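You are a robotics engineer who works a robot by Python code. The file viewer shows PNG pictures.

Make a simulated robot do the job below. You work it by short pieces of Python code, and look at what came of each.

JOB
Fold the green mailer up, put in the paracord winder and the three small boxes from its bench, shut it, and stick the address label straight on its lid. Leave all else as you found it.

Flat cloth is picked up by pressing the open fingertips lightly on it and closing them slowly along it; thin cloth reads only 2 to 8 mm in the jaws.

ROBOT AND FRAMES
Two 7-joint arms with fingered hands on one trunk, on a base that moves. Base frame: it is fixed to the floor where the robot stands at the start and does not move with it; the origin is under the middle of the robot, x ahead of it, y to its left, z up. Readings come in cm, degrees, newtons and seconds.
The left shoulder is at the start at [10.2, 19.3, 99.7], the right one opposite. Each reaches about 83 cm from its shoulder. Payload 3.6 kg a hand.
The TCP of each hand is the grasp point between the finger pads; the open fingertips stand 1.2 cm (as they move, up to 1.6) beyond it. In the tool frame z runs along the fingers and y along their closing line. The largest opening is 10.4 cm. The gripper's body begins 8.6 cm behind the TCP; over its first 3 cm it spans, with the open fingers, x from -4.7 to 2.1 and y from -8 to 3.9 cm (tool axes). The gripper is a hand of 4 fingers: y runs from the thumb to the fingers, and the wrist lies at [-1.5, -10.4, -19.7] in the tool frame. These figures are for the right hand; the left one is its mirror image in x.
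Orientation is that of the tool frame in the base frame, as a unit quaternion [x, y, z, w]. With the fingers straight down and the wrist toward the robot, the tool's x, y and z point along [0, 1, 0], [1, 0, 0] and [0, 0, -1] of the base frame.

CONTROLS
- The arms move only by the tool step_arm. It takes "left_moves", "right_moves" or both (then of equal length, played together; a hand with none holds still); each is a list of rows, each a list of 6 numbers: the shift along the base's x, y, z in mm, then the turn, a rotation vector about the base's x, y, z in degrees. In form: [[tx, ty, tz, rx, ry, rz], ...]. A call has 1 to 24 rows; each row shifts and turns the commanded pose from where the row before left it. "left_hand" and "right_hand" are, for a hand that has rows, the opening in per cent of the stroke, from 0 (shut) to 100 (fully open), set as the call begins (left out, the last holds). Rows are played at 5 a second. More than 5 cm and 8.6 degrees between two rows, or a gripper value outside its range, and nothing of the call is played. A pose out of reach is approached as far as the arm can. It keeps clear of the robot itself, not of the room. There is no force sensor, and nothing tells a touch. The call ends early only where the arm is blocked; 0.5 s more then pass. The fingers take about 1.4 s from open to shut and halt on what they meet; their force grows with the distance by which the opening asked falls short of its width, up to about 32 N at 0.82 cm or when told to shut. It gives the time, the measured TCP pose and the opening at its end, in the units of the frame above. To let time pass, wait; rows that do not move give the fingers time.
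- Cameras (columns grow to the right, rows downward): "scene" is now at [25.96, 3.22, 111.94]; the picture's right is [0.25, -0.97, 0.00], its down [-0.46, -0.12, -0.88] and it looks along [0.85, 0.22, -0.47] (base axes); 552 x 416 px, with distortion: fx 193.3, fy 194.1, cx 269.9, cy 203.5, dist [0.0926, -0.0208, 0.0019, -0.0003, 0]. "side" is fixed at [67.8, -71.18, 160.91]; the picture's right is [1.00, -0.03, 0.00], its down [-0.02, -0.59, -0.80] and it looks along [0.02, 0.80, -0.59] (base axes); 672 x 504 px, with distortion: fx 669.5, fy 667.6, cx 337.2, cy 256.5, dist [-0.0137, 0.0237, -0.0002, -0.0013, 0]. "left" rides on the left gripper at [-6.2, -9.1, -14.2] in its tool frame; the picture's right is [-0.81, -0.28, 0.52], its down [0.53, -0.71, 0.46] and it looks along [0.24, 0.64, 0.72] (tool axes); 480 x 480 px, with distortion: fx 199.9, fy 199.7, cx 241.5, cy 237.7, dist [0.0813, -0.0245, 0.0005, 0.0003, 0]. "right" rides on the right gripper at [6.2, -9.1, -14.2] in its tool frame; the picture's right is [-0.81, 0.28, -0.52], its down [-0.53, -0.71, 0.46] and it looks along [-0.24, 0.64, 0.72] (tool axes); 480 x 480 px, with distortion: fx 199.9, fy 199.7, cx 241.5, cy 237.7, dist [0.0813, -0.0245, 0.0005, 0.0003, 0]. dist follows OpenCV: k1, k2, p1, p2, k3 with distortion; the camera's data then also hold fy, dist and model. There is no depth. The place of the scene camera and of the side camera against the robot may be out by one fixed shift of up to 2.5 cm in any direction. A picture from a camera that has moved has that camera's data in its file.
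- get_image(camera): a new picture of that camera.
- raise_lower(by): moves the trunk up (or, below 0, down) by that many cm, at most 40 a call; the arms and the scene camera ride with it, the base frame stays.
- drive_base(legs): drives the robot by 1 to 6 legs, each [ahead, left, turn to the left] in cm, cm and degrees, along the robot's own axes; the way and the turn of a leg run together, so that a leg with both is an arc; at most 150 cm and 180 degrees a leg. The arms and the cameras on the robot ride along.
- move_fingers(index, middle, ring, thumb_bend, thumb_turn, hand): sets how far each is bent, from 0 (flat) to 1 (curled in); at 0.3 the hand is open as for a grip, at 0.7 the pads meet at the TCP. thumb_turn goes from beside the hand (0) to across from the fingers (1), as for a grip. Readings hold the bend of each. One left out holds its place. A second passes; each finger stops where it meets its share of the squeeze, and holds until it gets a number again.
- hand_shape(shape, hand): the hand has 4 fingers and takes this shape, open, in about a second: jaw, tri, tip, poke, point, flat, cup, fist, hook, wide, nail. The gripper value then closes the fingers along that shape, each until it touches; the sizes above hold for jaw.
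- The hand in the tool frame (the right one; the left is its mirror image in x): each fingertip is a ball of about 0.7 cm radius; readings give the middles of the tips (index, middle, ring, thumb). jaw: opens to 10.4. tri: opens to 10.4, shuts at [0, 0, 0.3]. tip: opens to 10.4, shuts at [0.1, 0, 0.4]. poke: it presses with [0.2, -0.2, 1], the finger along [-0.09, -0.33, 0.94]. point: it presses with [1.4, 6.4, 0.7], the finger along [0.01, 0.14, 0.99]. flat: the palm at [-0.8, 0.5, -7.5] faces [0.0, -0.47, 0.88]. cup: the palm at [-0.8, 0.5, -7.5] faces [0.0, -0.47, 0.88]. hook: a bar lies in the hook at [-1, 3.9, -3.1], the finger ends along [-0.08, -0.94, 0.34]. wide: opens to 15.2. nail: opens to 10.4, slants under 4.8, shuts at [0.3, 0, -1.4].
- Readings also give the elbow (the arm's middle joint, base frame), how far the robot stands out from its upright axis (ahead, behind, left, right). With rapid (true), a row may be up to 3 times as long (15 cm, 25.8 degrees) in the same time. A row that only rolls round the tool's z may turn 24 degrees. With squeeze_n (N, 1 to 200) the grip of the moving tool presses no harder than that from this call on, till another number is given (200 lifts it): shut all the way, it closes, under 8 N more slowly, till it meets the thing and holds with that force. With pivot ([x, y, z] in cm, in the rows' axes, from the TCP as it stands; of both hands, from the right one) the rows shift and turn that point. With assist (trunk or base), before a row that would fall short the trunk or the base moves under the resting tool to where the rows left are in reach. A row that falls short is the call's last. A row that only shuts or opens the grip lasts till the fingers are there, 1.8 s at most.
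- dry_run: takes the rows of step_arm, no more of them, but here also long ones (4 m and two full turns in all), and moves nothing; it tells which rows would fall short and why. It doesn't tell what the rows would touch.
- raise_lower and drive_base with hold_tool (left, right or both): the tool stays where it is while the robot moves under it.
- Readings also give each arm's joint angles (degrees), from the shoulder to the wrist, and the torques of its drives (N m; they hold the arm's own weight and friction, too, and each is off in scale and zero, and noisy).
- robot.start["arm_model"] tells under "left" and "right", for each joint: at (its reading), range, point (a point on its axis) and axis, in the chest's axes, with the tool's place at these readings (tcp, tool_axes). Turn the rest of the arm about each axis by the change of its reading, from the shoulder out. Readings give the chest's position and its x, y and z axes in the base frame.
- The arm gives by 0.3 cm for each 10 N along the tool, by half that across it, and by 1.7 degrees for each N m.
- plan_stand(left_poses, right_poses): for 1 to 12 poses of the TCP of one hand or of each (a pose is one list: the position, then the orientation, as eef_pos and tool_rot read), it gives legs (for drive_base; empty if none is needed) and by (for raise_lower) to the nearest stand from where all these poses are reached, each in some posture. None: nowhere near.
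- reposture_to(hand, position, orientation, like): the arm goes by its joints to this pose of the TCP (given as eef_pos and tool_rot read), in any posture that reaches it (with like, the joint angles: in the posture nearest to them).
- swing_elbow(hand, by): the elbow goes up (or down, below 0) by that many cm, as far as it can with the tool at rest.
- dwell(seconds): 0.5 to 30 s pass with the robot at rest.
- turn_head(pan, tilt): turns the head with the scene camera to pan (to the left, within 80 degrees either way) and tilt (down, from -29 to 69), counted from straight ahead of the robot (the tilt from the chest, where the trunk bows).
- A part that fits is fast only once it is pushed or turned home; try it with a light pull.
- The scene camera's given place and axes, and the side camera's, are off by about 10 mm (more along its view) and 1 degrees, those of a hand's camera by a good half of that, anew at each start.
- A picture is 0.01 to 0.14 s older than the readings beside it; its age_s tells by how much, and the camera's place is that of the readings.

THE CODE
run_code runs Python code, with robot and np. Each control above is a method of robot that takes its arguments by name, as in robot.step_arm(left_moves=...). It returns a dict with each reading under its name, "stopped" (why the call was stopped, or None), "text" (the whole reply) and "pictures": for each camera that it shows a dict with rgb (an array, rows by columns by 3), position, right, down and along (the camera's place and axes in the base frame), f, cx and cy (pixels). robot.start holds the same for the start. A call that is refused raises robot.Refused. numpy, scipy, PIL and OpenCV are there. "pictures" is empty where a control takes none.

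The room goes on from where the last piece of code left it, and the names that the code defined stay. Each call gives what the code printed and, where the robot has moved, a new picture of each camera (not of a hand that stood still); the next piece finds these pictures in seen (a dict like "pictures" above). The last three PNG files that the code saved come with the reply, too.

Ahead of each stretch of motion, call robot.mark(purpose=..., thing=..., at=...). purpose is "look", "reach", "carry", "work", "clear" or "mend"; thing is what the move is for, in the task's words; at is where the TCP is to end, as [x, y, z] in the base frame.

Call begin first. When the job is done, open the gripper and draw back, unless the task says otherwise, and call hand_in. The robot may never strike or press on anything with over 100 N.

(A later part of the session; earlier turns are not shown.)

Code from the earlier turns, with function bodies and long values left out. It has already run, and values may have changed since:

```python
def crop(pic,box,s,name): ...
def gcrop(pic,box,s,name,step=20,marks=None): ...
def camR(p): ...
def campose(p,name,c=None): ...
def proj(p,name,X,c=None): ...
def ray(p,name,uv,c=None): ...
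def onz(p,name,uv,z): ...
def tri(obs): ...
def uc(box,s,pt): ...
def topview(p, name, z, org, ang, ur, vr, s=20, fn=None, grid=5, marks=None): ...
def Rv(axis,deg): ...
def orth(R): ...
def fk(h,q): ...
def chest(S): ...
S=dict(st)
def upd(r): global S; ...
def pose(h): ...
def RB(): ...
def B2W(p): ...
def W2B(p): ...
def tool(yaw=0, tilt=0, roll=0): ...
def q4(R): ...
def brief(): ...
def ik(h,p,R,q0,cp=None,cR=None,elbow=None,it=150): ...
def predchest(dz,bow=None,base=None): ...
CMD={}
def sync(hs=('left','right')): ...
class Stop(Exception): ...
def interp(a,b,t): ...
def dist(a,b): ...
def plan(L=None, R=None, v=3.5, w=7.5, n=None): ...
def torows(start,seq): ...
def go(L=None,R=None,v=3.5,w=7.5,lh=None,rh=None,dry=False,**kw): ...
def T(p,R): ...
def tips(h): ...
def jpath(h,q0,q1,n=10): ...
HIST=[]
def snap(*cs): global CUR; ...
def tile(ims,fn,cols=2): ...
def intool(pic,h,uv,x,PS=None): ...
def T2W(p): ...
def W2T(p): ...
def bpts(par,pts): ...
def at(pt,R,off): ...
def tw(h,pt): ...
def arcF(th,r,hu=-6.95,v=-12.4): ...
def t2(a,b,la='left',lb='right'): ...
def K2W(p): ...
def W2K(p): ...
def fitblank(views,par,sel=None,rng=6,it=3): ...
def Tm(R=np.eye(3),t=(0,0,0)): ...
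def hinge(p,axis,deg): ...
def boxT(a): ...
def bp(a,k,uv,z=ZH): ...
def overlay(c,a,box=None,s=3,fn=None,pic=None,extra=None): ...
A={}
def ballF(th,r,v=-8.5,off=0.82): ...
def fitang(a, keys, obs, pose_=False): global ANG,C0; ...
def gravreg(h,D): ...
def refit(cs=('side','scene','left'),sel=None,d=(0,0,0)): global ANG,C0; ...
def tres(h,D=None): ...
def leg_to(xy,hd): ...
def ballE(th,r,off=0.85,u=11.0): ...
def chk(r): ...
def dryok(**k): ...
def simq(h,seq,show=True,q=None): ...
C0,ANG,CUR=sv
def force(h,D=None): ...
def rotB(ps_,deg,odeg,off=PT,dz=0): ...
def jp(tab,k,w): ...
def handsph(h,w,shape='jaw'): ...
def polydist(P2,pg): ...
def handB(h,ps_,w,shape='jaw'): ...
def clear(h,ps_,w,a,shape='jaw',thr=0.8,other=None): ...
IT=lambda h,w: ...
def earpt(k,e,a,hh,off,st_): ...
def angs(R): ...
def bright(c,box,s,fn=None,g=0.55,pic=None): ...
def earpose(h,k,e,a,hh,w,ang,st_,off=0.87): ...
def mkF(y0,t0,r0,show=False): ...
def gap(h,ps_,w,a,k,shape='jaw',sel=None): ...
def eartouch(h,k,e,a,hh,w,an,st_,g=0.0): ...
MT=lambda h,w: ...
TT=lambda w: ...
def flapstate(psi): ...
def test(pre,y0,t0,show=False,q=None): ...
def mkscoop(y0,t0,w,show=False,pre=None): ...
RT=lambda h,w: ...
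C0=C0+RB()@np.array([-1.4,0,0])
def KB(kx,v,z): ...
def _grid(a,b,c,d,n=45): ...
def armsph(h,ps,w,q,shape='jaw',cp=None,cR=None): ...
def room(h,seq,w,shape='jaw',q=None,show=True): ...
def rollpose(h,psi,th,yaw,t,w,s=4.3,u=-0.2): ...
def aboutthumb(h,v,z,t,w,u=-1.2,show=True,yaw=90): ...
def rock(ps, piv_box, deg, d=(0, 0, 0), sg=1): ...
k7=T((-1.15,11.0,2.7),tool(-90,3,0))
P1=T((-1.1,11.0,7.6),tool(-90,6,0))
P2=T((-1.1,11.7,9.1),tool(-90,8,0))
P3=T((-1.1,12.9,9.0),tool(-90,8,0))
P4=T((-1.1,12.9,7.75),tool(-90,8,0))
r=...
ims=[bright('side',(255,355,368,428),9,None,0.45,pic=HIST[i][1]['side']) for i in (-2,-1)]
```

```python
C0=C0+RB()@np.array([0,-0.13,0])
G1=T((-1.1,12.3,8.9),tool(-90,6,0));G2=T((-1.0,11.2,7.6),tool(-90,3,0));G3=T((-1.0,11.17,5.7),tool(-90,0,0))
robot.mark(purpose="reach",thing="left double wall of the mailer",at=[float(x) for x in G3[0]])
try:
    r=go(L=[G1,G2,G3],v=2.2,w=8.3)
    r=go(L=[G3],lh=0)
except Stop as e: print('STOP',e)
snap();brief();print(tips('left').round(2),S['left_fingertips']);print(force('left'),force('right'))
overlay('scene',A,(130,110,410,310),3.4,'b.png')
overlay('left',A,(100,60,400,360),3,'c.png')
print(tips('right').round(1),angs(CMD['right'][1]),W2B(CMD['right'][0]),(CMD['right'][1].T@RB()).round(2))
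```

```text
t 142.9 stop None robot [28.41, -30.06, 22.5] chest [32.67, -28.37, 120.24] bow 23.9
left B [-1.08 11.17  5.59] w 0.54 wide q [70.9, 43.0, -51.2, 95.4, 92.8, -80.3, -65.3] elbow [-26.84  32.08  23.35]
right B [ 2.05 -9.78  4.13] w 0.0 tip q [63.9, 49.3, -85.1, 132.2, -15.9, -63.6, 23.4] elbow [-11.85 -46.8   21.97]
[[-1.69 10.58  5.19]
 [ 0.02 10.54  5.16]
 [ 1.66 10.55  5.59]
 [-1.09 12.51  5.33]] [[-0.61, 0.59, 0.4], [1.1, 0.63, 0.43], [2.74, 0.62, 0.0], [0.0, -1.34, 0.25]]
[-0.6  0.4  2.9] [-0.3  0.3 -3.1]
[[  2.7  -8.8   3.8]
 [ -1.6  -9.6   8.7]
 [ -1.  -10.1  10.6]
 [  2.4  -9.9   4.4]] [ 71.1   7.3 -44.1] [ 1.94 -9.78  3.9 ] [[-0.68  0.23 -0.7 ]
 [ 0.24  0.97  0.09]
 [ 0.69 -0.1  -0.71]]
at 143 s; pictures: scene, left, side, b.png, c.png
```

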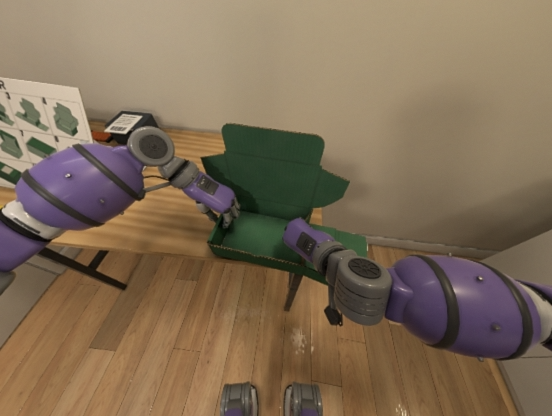

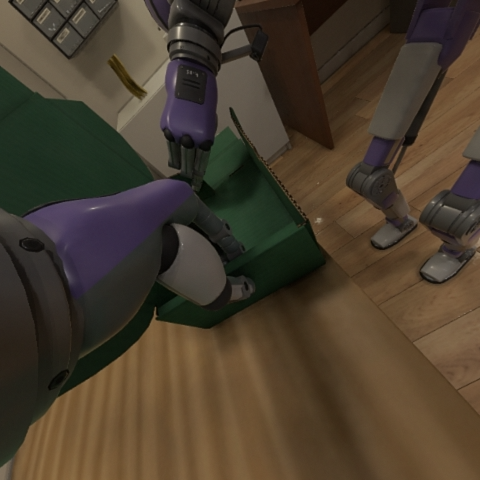

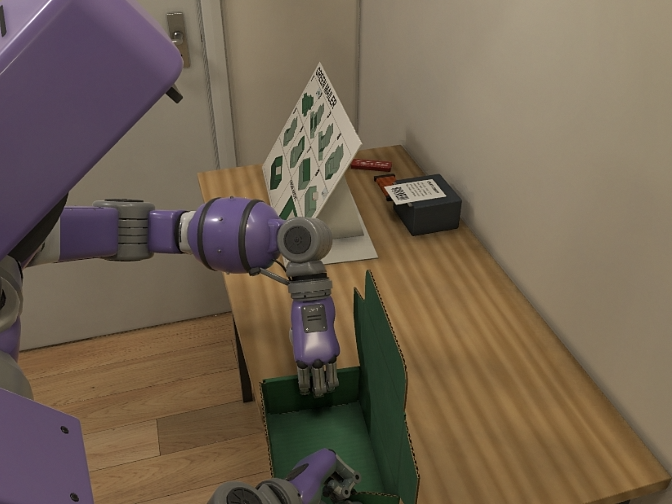

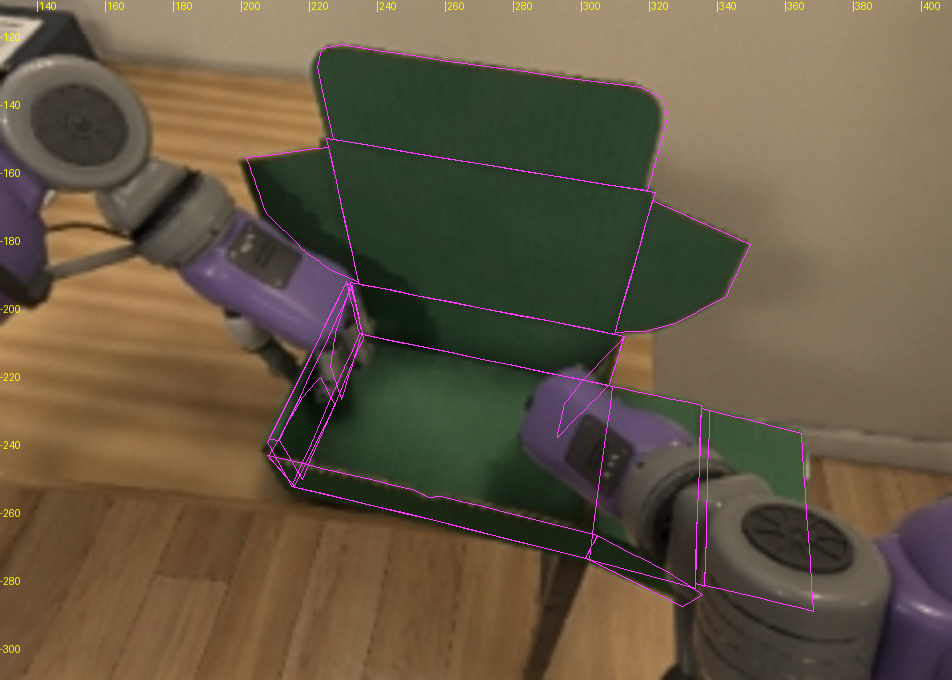

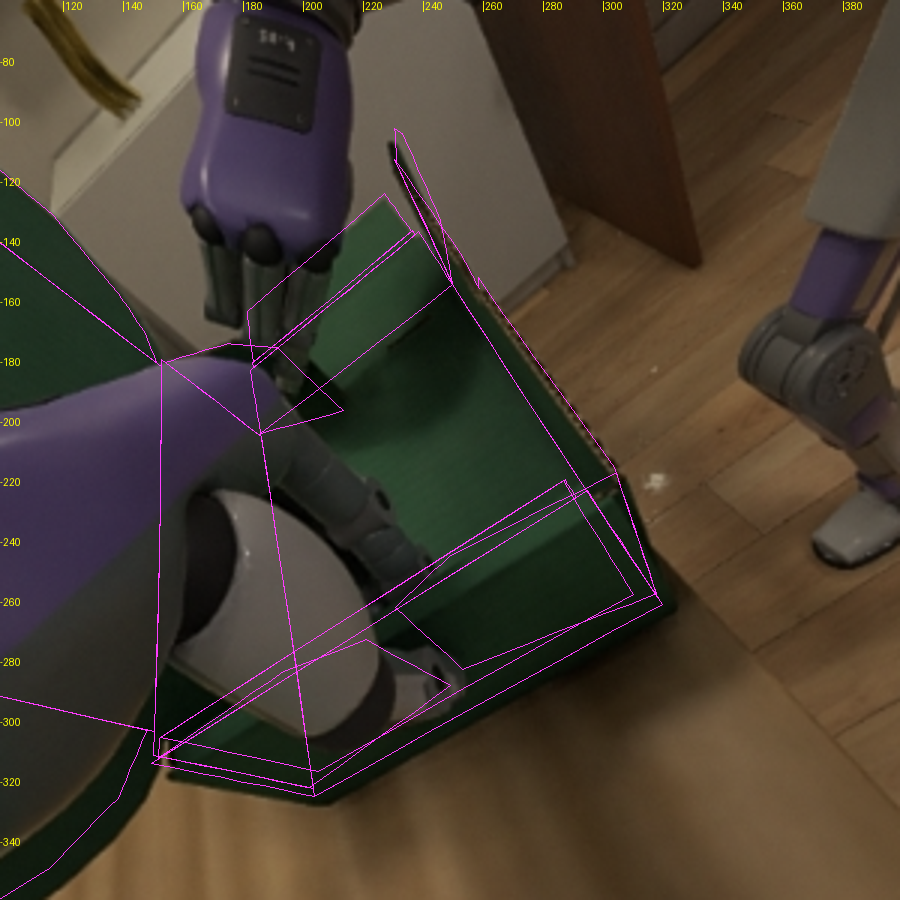

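```python
C0=C0+RB()@np.array([0,0.35,0]);C0old,ANGold=C0.copy(),ANG
Lgrip=(W2B(CMD['left'][0]),RB().T@CMD['left'][1]);print(Lgrip[0])
zt=CMD['right'][1][:,2];Rr=CMD['right'][1]
ret=[(CMD['right'][0]-zt*3+np.array([0,0,0.8]),Rr),(CMD['right'][0]-zt*6.0+np.array([0,0,2.0]),Rr)]
A.update(eBR=112)
for ps in ret: print(W2B(ps[0]).round(1),clear('right',ps,3,A,'tip',0.8))
C0=np.array([68.3,-13.7,79.95]);ANG=20.5;print(W2K(C0))
Lnew=(B2W(Lgrip[0]),RB()@Lgrip[1])
free=T((-8.5,-16.0,11.5),tool(32,-4,5))
seq=[]
for a_,b_ in zip([CMD['right']]+ret,ret+[free]):
    m=int(np.ceil(max(dist(a_,b_)[0]/3.5,dist(a_,b_)[1]/8)));seq+=[interp(a_,b_,(i+1)/m) for i in range(m)]
_=simq('right',seq);_=simq('left',[Lnew])
A4=dict(A,B=85,eBR=97,eFR=-12)
for ps in seq[2:]: print(clear('right',ps,3,A4,'tip',1.5))
print('open',clear('right',free,10.4,A4,'jaw',2))
wr=5.3;sweepFR=[]
for e,F_,an,g in ((8,85,(22,-8,19),0),(32,88,(20,-7,16),0),(57,88,(16,-6,12),0),(82,88,(12,-5,8),0),(105,86,(8,-4,4),0),(125,85,(4,-3,1),0),(140,85,(2,-2,0),0)):
    ps,b=eartouch('right','eFR',e,4.8,3.8,wr,an,dict(A4,F=F_),g);sweepFR.append(ps)
hopR=[at(p,tool(*an),IT('right',wr)) for p,an in (((-11.0,-18.0,8.0),(25,-8,16)),((-12.4,-17.0,3.9),(23,-9,20)))]
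pinchFR=T((-7.5,-7.0,4.1),tool(0,-1,0))
_=simq('right',hopR+sweepFR+[pinchFR],q=simq('right',seq,show=False)[-1])
OL=handB('left',Lnew,0.6,'jaw');print(clear('right',pinchFR,2,A4,'jaw',1,OL))
C0new,ANGnew=C0.copy(),ANG
```

```text
[-1.   10.82  5.7 ]
[-0.1 -9.8  6.8] idxtip/eBR:0.6
[-2.2 -9.5 10.2] 
[ 7.29 13.77  0.05]
[ 64.  49. -85. 136. -14. -67.  22.] 0.0 el [-21. -42.  22.] wr [-18. -13.  19.]
[ 65.  49. -85. 139. -13. -71.  21.] 0.0 el [-21. -42.  22.] wr [-19. -13.  21.]
[ 66.  48. -85. 143. -12. -75.  19.] 0.0 el [-21. -41.  22.] wr [-20. -12.  23.]
[ 74.  45. -92. 143. -11. -80.  24.] 1.48 el [-18. -40.  23.] wr [-20. -11.  23.]
[  90.   46. -104.  143.   -2.  -80.   39.] 2.33 el [-15. -40.  28.] wr [-18. -12.  24.]
[ 112.   44. -123.  143.    7.  -74.   59.] 2.91 el [-11. -39.  36.] wr [-17. -13.  26.]
[ 135.   35. -144.  143.   10.  -62.   83.] 3.17 el [-10. -36.  46.] wr [-15. -15.  27.]
[ 140.   39. -146.  143.   15.  -54.   84.] 3.13 el [-12. -38.  47.] wr [-14. -16.  29.]
[ 142.   46. -146.  143.   22.  -47.   80.] 2.86 el [-14. -41.  47.] wr [-14. -18.  30.]
[ 144.   53. -146.  143.   30.  -43.   75.] 2.4 el [-17. -44.  47.] wr [-13. -20.  31.]
[ 146.   60. -146.  143.   39.  -40.   68.] 1.8 el [-19. -46.  46.] wr [-13. -22.  31.]
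[ 147.   67. -146.  143.   48.  -40.   62.] 1.08 el [-22. -48.  45.] wr [-13. -24.  32.]
[ 66.  47. -50. 107.  86. -72. -48.] 0.0 el [-22.  40.  23.] wr [ 1. 21. 25.]










open 
[ 142.   93. -146.  143.   63.  -41.   36.] 0.77 el [-34. -52.  37.] wr [-17. -30.  28.]
[ 129.   87. -146.  141.   46.  -31.   52.] 0.0 el [-32. -51.  38.] wr [-18. -30.  24.]
[ 127.   82. -143.  139.   41.  -30.   61.] 0.0 el [-29. -51.  38.] wr [-17. -29.  24.]
[ 125.   76. -138.  137.   37.  -33.   70.] 0.0 el [-26. -50.  39.] wr [-14. -28.  24.]
[ 120.   69. -132.  137.   29.  -43.   83.] 0.0 el [-22. -48.  38.] wr [-14. -25.  25.]
[ 116.   60. -128.  138.   25.  -55.   95.] 0.0 el [-18. -46.  38.] wr [-14. -20.  25.]
[ 113.   51. -124.  139.   24.  -68.  103.] 0.0 el [-14. -42.  37.] wr [-15. -16.  25.]
[ 111.   42. -122.  140.   25.  -80.  111.] 0.0 el [-11. -39.  36.] wr [-16. -12.  25.]
[ 109.   38. -121.  140.   25.  -86.  115.] 0.0 el [-10. -37.  35.] wr [-17. -11.  25.]
[ 106.   33. -120.  138.   25.  -91.  118.] 0.0 el [ -9. -34.  33.] wr [-18.  -9.  24.]
thtip/F:0.6 thumb/F:0.9
at 143 s; pictures: none, as the robot has not moved
```

```python
C0,ANG=C0old.copy(),ANGold
ret=[T((0.7,-9.9,6.6),tool(70,6,-39)),T((-0.8,-10.4,9.2),tool(66,3,-28))]
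for ps in plan(R=ret,v=1.5,w=4)['right']: print(W2B(ps[0]).round(1),clear('right',ps,3,A,'tip',0.8))
C0,ANG=C0new.copy(),ANGnew
free=T((-5.5,-19.5,9.8),tool(32,-6,8))
mid1=T((-3.0,-13.5,10.4),tool(46,-1,-13))
def path(start,W,v=3.5,w=8):
    seq=[]
    for a_,b_ in zip([start]+W,W):
        m=max(1,int(np.ceil(max(dist(a_,b_)[0]/v,dist(a_,b_)[1]/w))));seq+=[interp(a_,b_,(i+1)/m) for i in range(m)]
    return seq
seq=path(CMD['right'],ret+[mid1,free]);q=simq('right',seq)[-1]
for ps in seq[3:]: print(clear('right',ps,3,A4,'tip',1.5))
print('open',clear('right',free,10.4,A4,'jaw',2))
hopR=[at(p,tool(*an),IT('right',wr)) for p,an in (((-8.5,-20.2,6.2),(25,-8,17)),((-11.8,-19.4,4.7),(23,-9,20)),((-12.4,-17.0,3.9),(23,-9,20)))]
_=simq('right',hopR+sweepFR+[pinchFR],q=q)
```

```text
[  1.3 -10.    5.2] idxtip/eBR:0.2
[ 0.7 -9.9  6.6] idxtip/eBR:0.3
[  0.3 -10.    7.2] idxtip/eBR:0.6
[ -0.1 -10.2   7.9] 
[ -0.4 -10.3   8.5] 
[ -0.8 -10.4   9.2] 
[ 67.  49. -83. 138.  -5. -70.  22.] 0.0 el [-20. -42.  23.] wr [-17. -13.  22.]
[ 70.  49. -80. 140.   4. -74.  24.] 0.0 el [-20. -42.  23.] wr [-16. -13.  24.]
[ 72.  49. -77. 142.  13. -78.  26.] 0.0 el [-19. -42.  24.] wr [-16. -13.  27.]
[ 73.  53. -73. 142.  21. -75.  28.] 0.0 el [-20. -43.  26.] wr [-15. -15.  28.]
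[ 74.  57. -70. 142.  29. -73.  30.] 0.0 el [-20. -45.  27.] wr [-13. -17.  29.]
[ 75.  61. -68. 141.  38. -70.  30.] 0.0 el [-22. -46.  29.] wr [-12. -19.  30.]
[ 74.  65. -66. 140.  44. -66.  32.] 0.0 el [-23. -47.  30.] wr [-12. -21.  30.]
[ 73.  70. -65. 139.  50. -61.  32.] 0.0 el [-25. -49.  31.] wr [-11. -23.  30.]
[ 73.  74. -64. 137.  56. -57.  32.] 0.0 el [-26. -49.  33.] wr [-11. -25.  30.]
[ 72.  78. -64. 135.  64. -53.  31.] 0.0 el [-28. -50.  34.] wr [-10. -28.  30.]







open 
[ 65.  91. -71. 137.  67. -35.  32.] 0.0 el [-33. -52.  38.] wr [-15. -32.  26.]
[ 62.  93. -75. 139.  59. -30.  38.] 0.0 el [-34. -52.  39.] wr [-18. -32.  25.]
[ 61.  89. -76. 141.  48. -33.  48.] 0.0 el [-33. -51.  37.] wr [-18. -30.  24.]
[ 62.  85. -75. 139.  47. -36.  50.] 0.0 el [-31. -51.  35.] wr [-17. -29.  24.]
[ 64.  80. -73. 137.  46. -42.  53.] 0.0 el [-30. -51.  34.] wr [-14. -28.  24.]
[ 65.  73. -71. 137.  38. -53.  62.] 0.0 el [-27. -49.  31.] wr [-14. -25.  25.]
[ 66.  64. -71. 138.  30. -66.  69.] 0.0 el [-24. -47.  28.] wr [-14. -20.  25.]
[ 67.  55. -73. 139.  24. -81.  75.] 0.0 el [-22. -44.  25.] wr [-15. -16.  25.]
[ 67.  47. -75. 140.  18. -93.  80.] 0.0 el [-20. -41.  22.] wr [-16. -12.  25.]
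[ 66.  43. -77. 140.  14. -98.  82.] 0.0 el [-19. -39.  21.] wr [-17. -11.  25.]
[  65.   38.  -79.  138.   11. -102.   84.] 0.0 el [-19. -37.  20.] wr [-18.  -9.  24.]
at 143 s; pictures: none, as the robot has not moved
```

```python
C0,ANG=C0old.copy(),ANGold
ret=[T((0.8,-9.9,6.6),tool(70,5,-35)),T((-0.6,-10.4,9.2),tool(65,2,-22))]
for ps in plan(R=ret,v=1.5,w=4)['right']: print(W2B(ps[0]).round(1),clear('right',ps,3,A,'tip',0.6))
C0,ANG=C0new.copy(),ANGnew
mid1=T((-3.0,-13.8,10.4),tool(45,-3,-8))
L0=CMD['left'];Lup=(Lnew[0]+[0,0,0.15],Lnew[1])
robot.mark(purpose="clear",thing="right back ear of the mailer",at=[float(x) for x in free[0]])
try:
    r=go(R=[CMD['right']],rh=30)
    r=go(R=ret+[mid1,free],L=[L0,L0,interp(L0,Lup,0.4),Lup],v=3.5,w=8)
    chk(robot.hand_shape(shape='jaw',hand='right'))
except Stop as e: print('STOP',e)
snap();brief();print(tips('left').round(2),S['left_fingertips']);print(force('left'),force('right'))
A.update(A4)
overlay('scene',A,(130,110,410,310),3.4,'b.png')
overlay('right',A,None,2,'c.png')
overlay('side',A,(180,260,480,504),3.2,'a.png')
```

```text
[  1.6 -10.1   4.8] idxtip/eBR:0.3
[  1.2 -10.    5.7] idxtip/eBR:0.2
[ 0.8 -9.9  6.6] idxtip/eBR:0.3
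[  0.5 -10.    7.2] idxtip/eBR:0.6
[  0.1 -10.2   7.9] 
[ -0.3 -10.3   8.5] 
[ -0.6 -10.4   9.2] 
t 148.8 stop None robot [28.41, -30.06, 22.5] chest [32.68, -28.36, 120.27] bow 23.9
left B [-1.08 10.72  5.69] w 0.14 wide q [66.9, 47.3, -51.7, 107.0, 86.7, -71.1, -47.8] elbow [-21.75  39.75  23.4 ]
right B [ -5.37 -19.48   9.72] w 9.32 jaw q [72.6, 77.9, -64.8, 135.0, 63.1, -52.7, 31.1] elbow [-27.68 -49.94  33.99]
[[-1.71 10.13  5.3 ]
 [-0.11 10.27  5.3 ]
 [ 1.68 10.33  5.72]
 [-1.18 11.91  5.52]] [[-0.62, 0.59, 0.39], [0.98, 0.45, 0.39], [2.77, 0.38, -0.03], [-0.1, -1.19, 0.17]]
[-0.9 -0.8  3.7] [-0.   0.7  0.6]
at 149 s; pictures: scene, right, left, side, b.png, c.png, a.png
```

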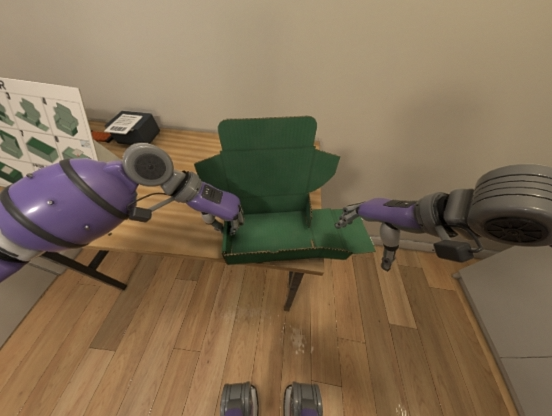

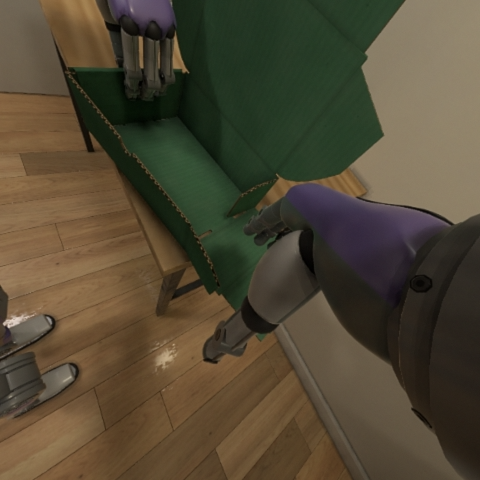

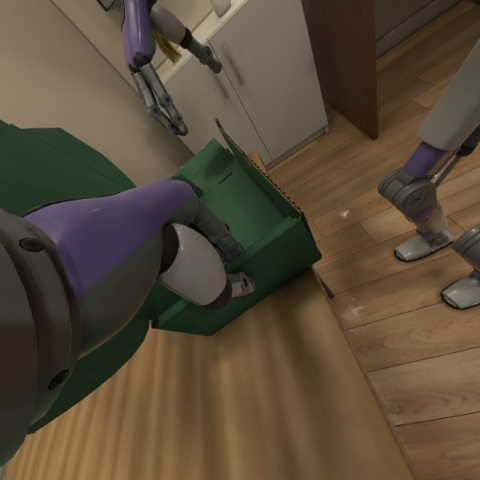

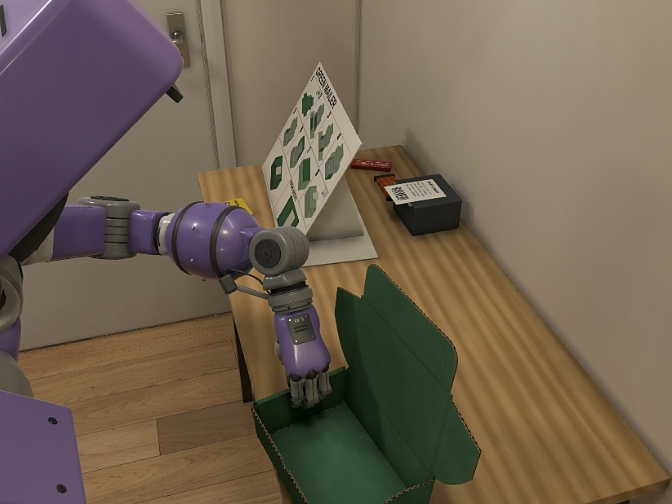

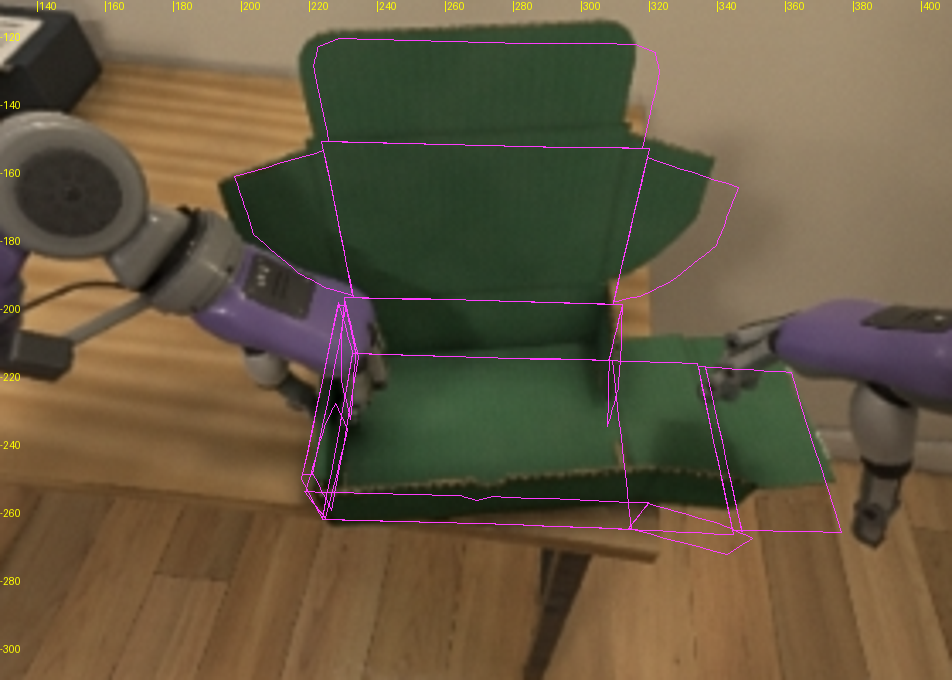

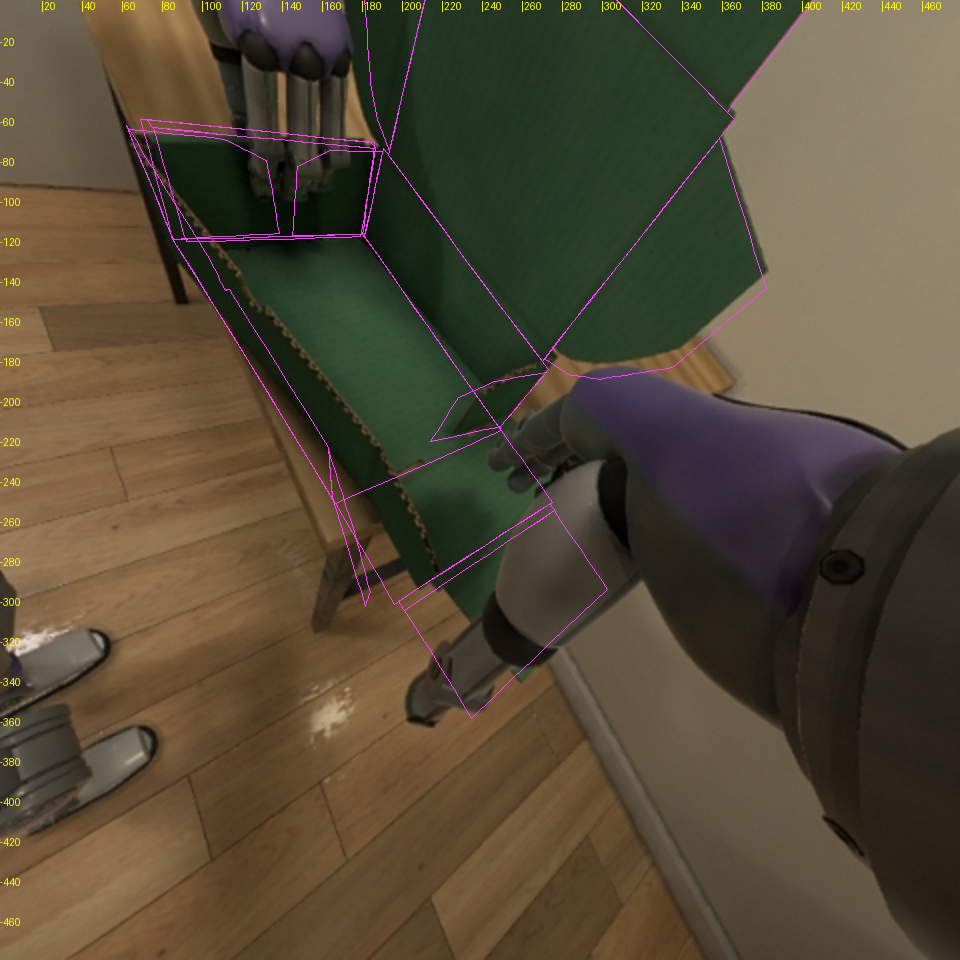

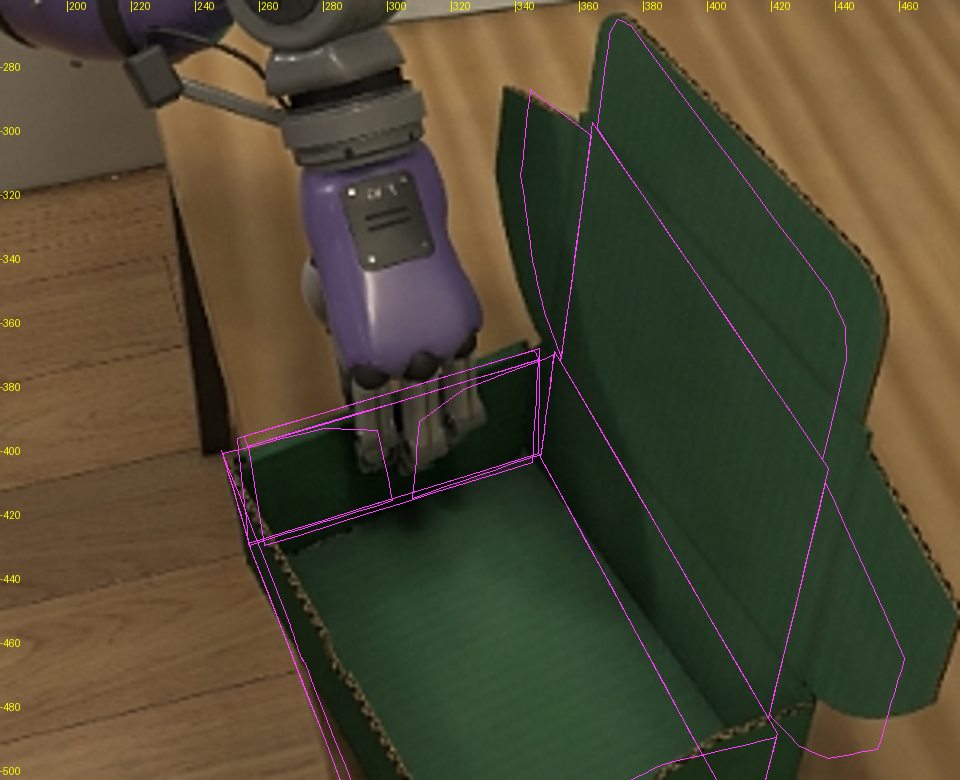

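```python
bs=(240,255,490,504);bc=(180,105,390,275);br=(50,40,400,360)
bright('side',bs,4,'a.png',0.6);bright('scene',bc,4.5,'b.png',0.55);bright('right',br,3,'c.png',0.55)
```

```text
at 149 s; pictures: a.png, b.png, c.png
```

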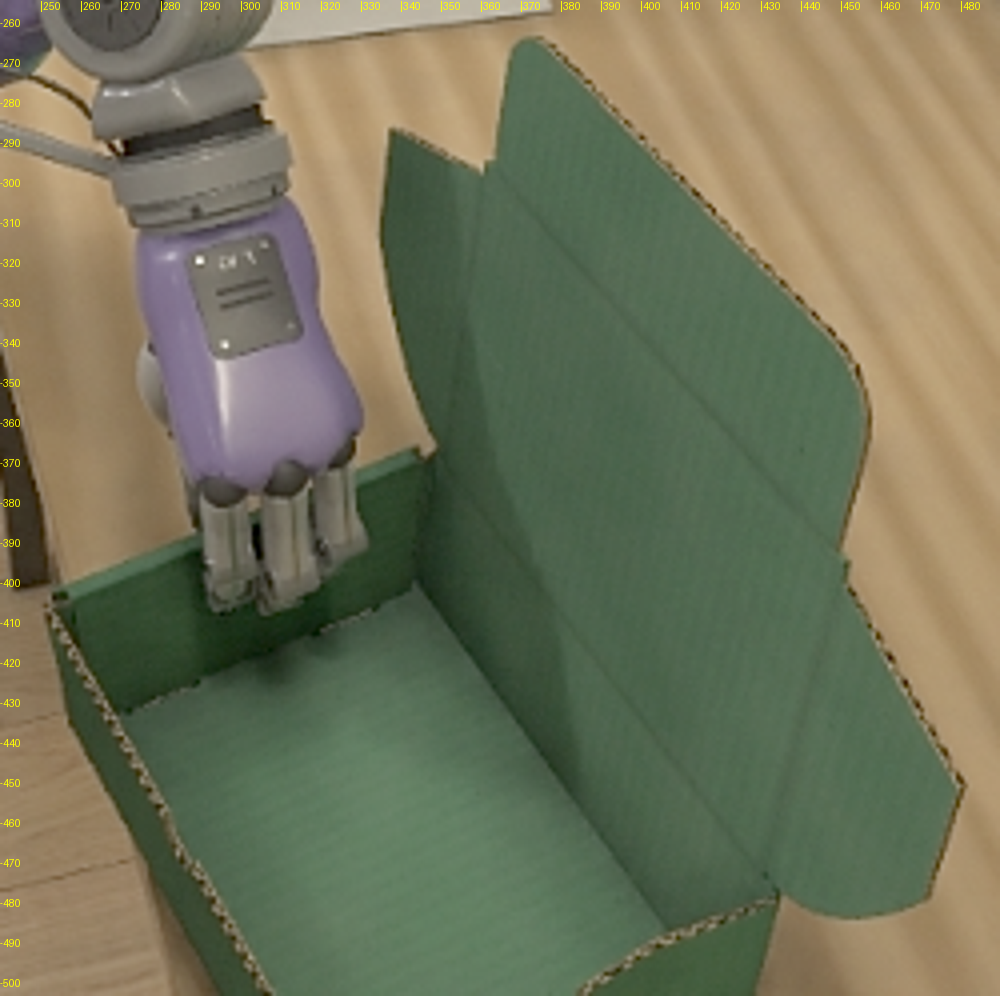

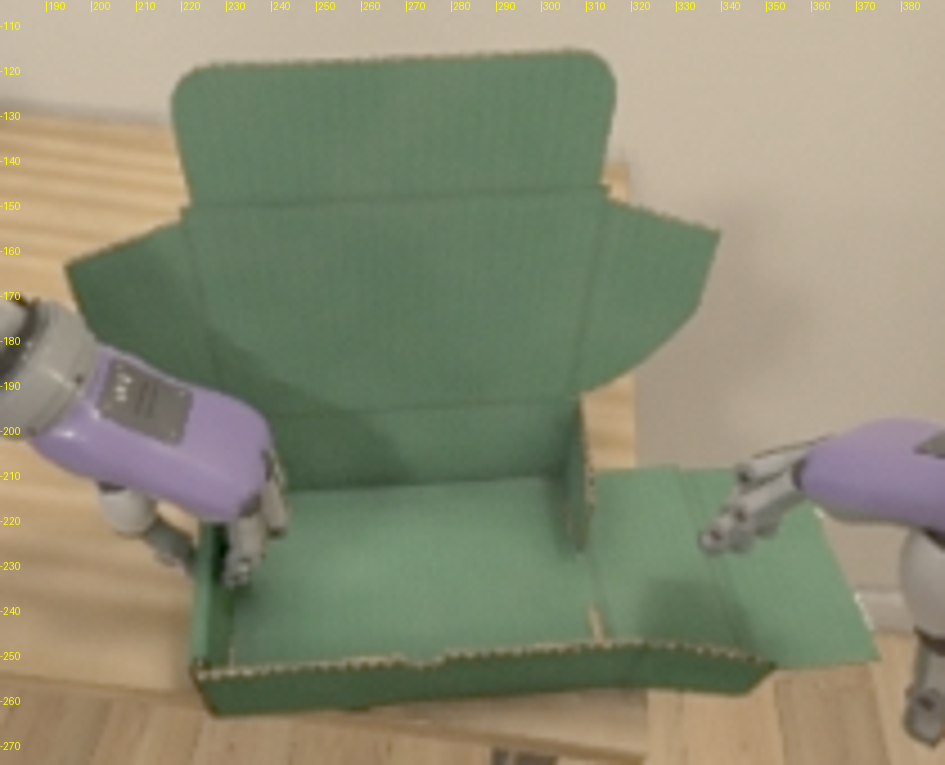

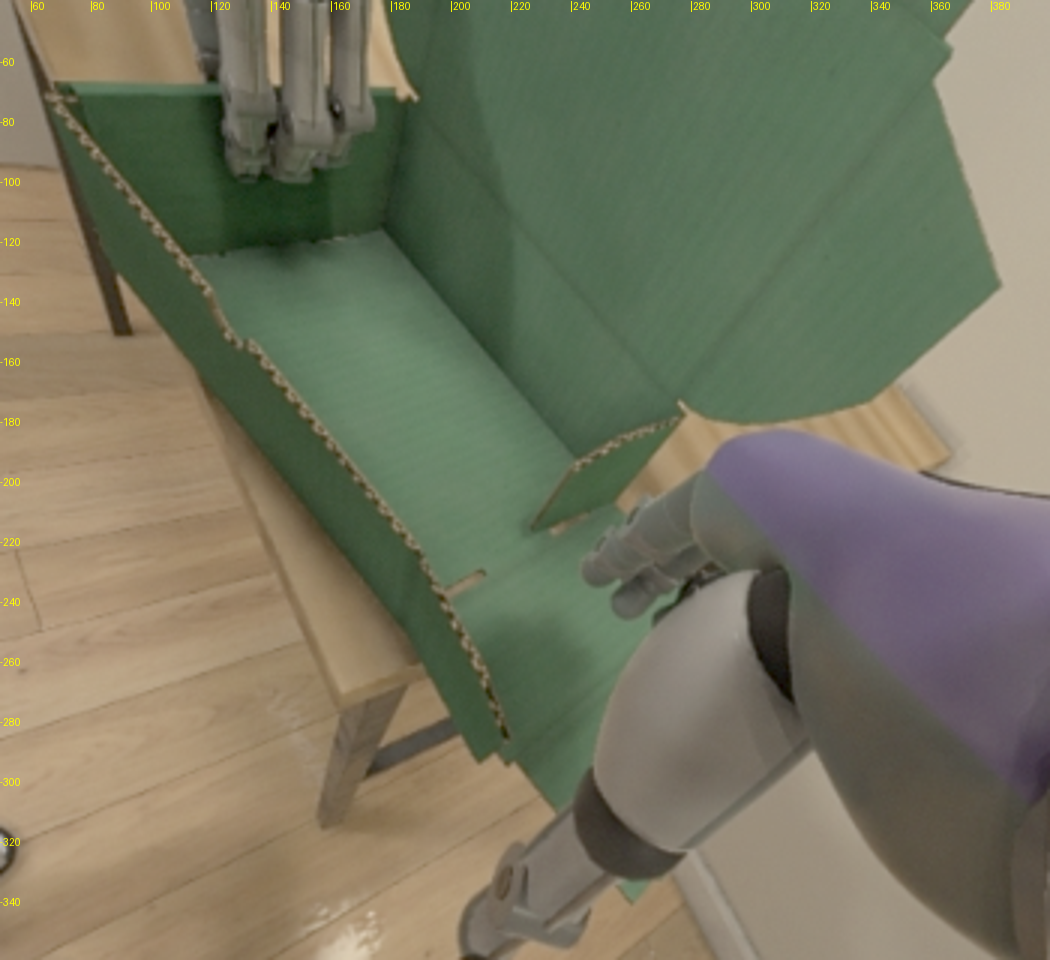

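```python
obs=[('side','wL',(26.1,16.8),uc(bs,4,(391,128))),('side','wR',(26.1,-16.8),uc(bs,4,(964,782))),('side','F',(-14.6,11.2),uc(bs,4,(50,606))),('side','B',(14.6,-11.2),uc(bs,4,(778,898))),('side','base',(-7.4,11.5),uc(bs,4,(68,718))),('side','oL',(7.4,18.85),uc(bs,4,(418,449))),
('scene','iR',(-6.8,-26.55),uc(bc,4.5,(879,659))),('scene','wL',(26.1,16.8),uc(bc,4.5,(64,267))),('scene','wR',(26.1,-16.8),uc(bc,4.5,(720,231))),('scene','F',(-14.6,11.2),uc(bc,4.5,(198,677))),('scene','base',(-7.4,11.5),uc(bc,4.5,(213,716))),
('scene','eBR',(7.6,-18.2),uc(bc,4.5,(582,550))),('scene','eFR',(-12.8,-18.2),uc(bc,4.5,(776,666))),('scene','eFR',(-7.6,-18.2),uc(bc,4.5,(749,693))),('scene','oR',(7.4,-18.85),uc(bc,4.5,(678,465))),
('right','eBR',(7.6,-18.2),uc(br,3,(531,529))),('right','eBR',(12.8,-18.2),uc(br,3,(574,468))),('right','B',(14.6,-11.2),uc(br,3,(684,415))),('right','wR',(26.1,-16.8),uc(br,3,(1001,285))),('right','iR',(-6.8,-26.55),uc(br,3,(636,903))),
('right','eFR',(-7.6,-18.2),uc(br,3,(479,763))),('right','eFR',(-12.8,-18.2),uc(br,3,(507,739))),('right','base',(-2.6,-10.9),uc(br,3,(485,574))),('right','F',(-14.6,11.2),uc(br,3,(49,98)))]
fitang(A,['B','lid','eBR','F','eFR','oR'],obs,True);print(C0,ANG,W2K(C0))
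print(tips('left').round(1),tips('right').round(1),angs(CMD['left'][1]))
overlay('right',A,None,2,'c.png');overlay('scene',A,(130,100,410,310),3.4,'b.png')
```

```text
{'B': np.float64(85.4), 'lid': np.float64(-1.1), 'eBR': np.float64(95.7), 'F': np.float64(85.4), 'eFR': np.float64(-10.1), 'oR': np.float64(-0.6)} [ 69.19 -13.48  26.91] res [ 0.1 -0.6 -1.2  0.2 -1.4 -0.3 -0.4 -0.7  0.6  1.   0.  -0.5 -0.2  0.3  0.1  0.2  0.2  0.5  0.4 -0.5  1.2  0.1 -0.8  1.8  0.2  0.6 -1.2  1.2 -0.   0.5 -0.3
  1.2 -0.1 -0.3  1.7 -1.1  3.5 -2.2  0.3  0.4  0.7  1.   1.   0.5  0.1 -0.7  0.3 -3.7]
[ 69.19 -13.48  79.95] 26.905698759096822 [ 8.22 13.76  0.05]
[[-1.5 10.5  5.3]
 [ 0.1 10.4  5.3]
 [ 1.9 10.3  5.7]
 [-0.7 12.2  5.5]] [[ -3.5 -15.6   8.9]
 [ -3.2 -17.1   8.6]
 [ -2.4 -18.7   8.8]
 [-13.7 -21.2  10.1]] [-96.4  -0.    0. ]
at 149 s; pictures: c.png, b.png
```

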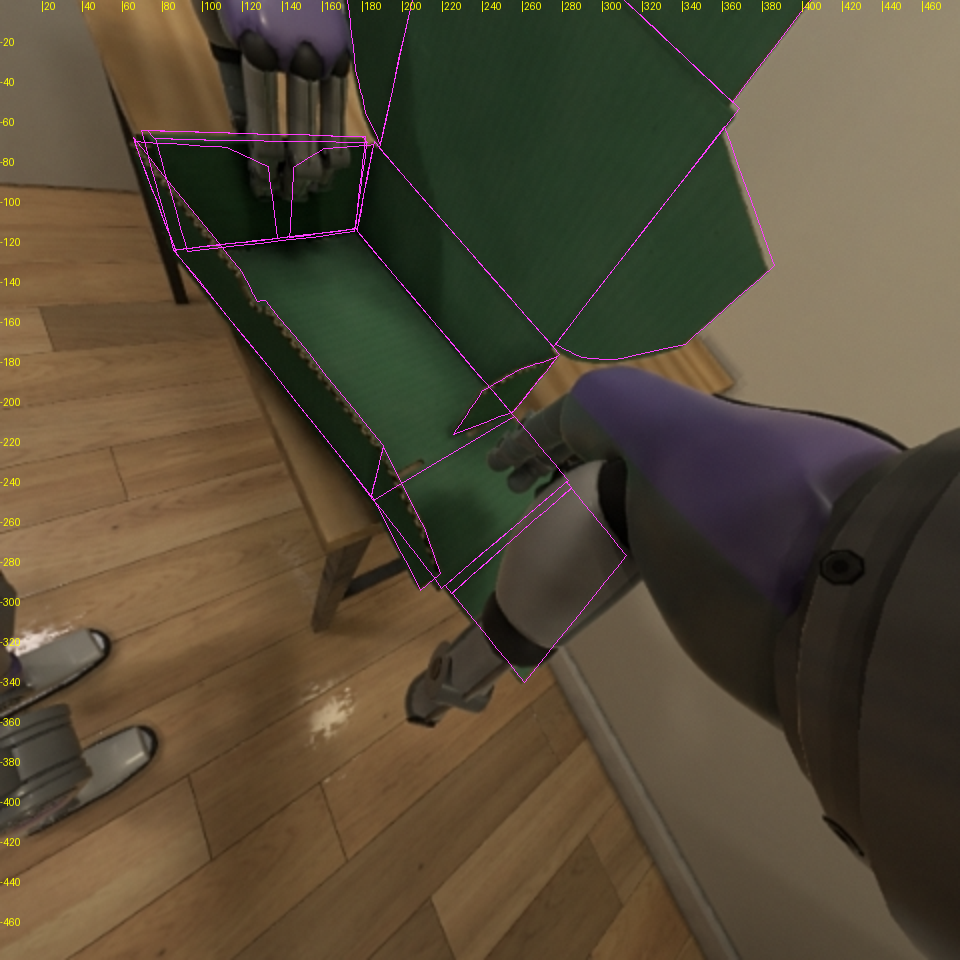

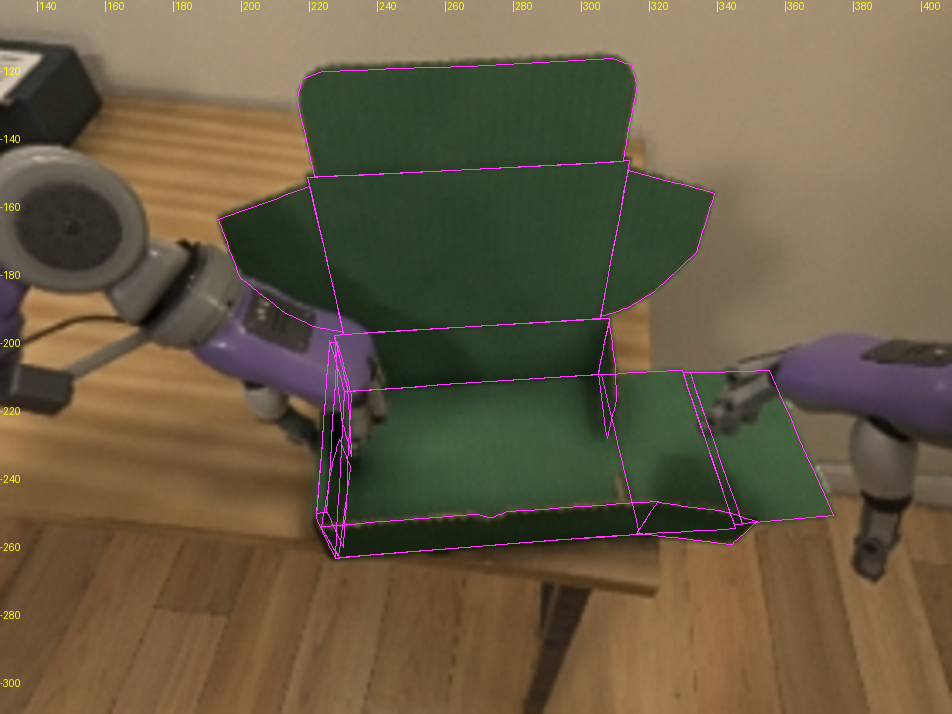

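```python
A4=dict(A);wr=5.3;sweepFR=[]
for e,F_,an,g in ((8,86,(20,-8,17),0),(32,88,(18,-7,15),0),(57,88,(15,-6,12),0),(82,88,(11,-5,8),0),(105,86,(7,-4,4),0),(125,85,(4,-3,1),0),(140,85,(2,-2,0),0)):
    ps,b=eartouch('right','eFR',e,4.8,3.8,wr,an,dict(A4,F=F_),g);sweepFR.append(ps);print(e,clear('right',ps,wr,b,'jaw',0.7))
hopR=[at(p,tool(*an),IT('right',wr)) for p,an in (((-7.5,-19.6,7.3),(24,-7,13)),((-11.3,-19.4,4.9),(22,-9,18)),((-12.0,-17.0,3.9),(21,-9,18)))]
pinchFR=T((-7.55,-7.0,4.1),tool(0,-1,0))
seq=path(CMD['right'],hopR,1.5,4)
for i,ps in enumerate(seq): print(i,clear('right',ps,wr if i>1 else 8,A,'jaw',0.8))
_=simq('right',hopR+sweepFR+[pinchFR])
Lpress=(Lnew[0]+[0,0,-0.7],Lnew[1])
if dryok(R=hopR+sweepFR+[pinchFR]):
    robot.mark(purpose="reach",thing="right front ear of the mailer",at=[float(x) for x in hopR[-1][0]])
    try:
        r=go(R=hopR,L=[Lpress],v=3,w=7.5,rh=51)
    except Stop as e: print('STOP',e)
    snap();brief();print(tips('right').round(1));print(force('left'),force('right'))
    overlay('right',A,None,2,'c.png');overlay('scene',A,(130,100,410,310),3.4,'b.png')
```

```text
8 mid/eFR:-0.0 idx/eFR:0.2 midtip/eFR:0.5
32 idx/eFR:-0.0 idxtip/eFR:0.2 mid/eFR:0.4 midtip/eFR:0.6
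57 idx/eFR:-0.0 idxtip/eFR:0.1
82 idx/eFR:-0.0 idxtip/eFR:0.0
105 idxtip/eFR:-0.0 idx/eFR:0.1
125 idxtip/eFR:-0.0 idx/eFR:0.3
140 idxtip/eFR:-0.0 idx/eFR:0.5
0 
1 
2 
3 
4 
5 
6 idx/eFR:0.7 idxtip/eFR:0.7
7 mid/eFR:0.3 midtip/eFR:0.6 idx/eFR:0.8
[ 69.  85. -67. 131.  73. -43.  21.] 0.0 el [-37. -47.  36.] wr [-15. -30.  28.]
[ 65.  89. -71. 132.  75. -35.  20.] 0.0 el [-39. -47.  37.] wr [-18. -31.  25.]
[ 63.  86. -72. 135.  64. -36.  31.] 0.0 el [-38. -47.  36.] wr [-19. -29.  24.]
[ 64.  82. -71. 133.  60. -38.  35.] 0.0 el [-36. -47.  34.] wr [-17. -28.  24.]
[ 66.  77. -70. 130.  57. -43.  39.] 0.0 el [-35. -46.  33.] wr [-15. -27.  24.]
[ 67.  72. -68. 130.  49. -50.  48.] 0.0 el [-33. -45.  31.] wr [-14. -24.  25.]
[ 67.  64. -68. 132.  38. -61.  58.] 0.0 el [-30. -44.  28.] wr [-14. -20.  25.]
[ 67.  56. -69. 135.  29. -74.  66.] 0.0 el [-28. -42.  25.] wr [-15. -16.  25.]
[ 67.  50. -71. 137.  23. -84.  70.] 0.0 el [-26. -39.  23.] wr [-16. -12.  25.]
[ 66.  47. -73. 138.  18. -90.  73.] 0.0 el [-25. -38.  22.] wr [-17. -11.  25.]
[ 65.  43. -75. 137.  14. -93.  76.] 0.0 el [-25. -36.  21.] wr [-18.  -9.  24.]
dry 13 every row is in reach
right fingertips at the last pose, as now bent (base frame): [[70.5, -20.0, 83.6], [71.4, -21.4, 83.5], [72.2, -22.9, 83.9], [60.4, -25.8, 84.0]]
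t 152.3 stop None robot [28.42, -30.07, 22.5] chest [32.53, -28.45, 120.27] bow 23.8
left B [-0.74 11.03  5.53] w 0.15 wide q [66.6, 47.1, -51.7, 106.7, 86.4, -70.8, -48.3] elbow [-17.86  42.02  23.35]
right B [-14.77 -19.     4.6 ] w 5.1 jaw q [61.7, 85.5, -70.6, 134.7, 62.9, -36.2, 32.2] elbow [-37.8  -47.06  35.81]
[[-12.1 -17.    4. ]
 [-11.7 -18.8   3.4]
 [-10.8 -20.1   3.3]
 [-17.8 -20.2   4.8]]
[  0.7  -2.8 -10.7] [ 0.5  4.1 -0.2]
at 152 s; pictures: scene, right, side, c.png, b.png
```

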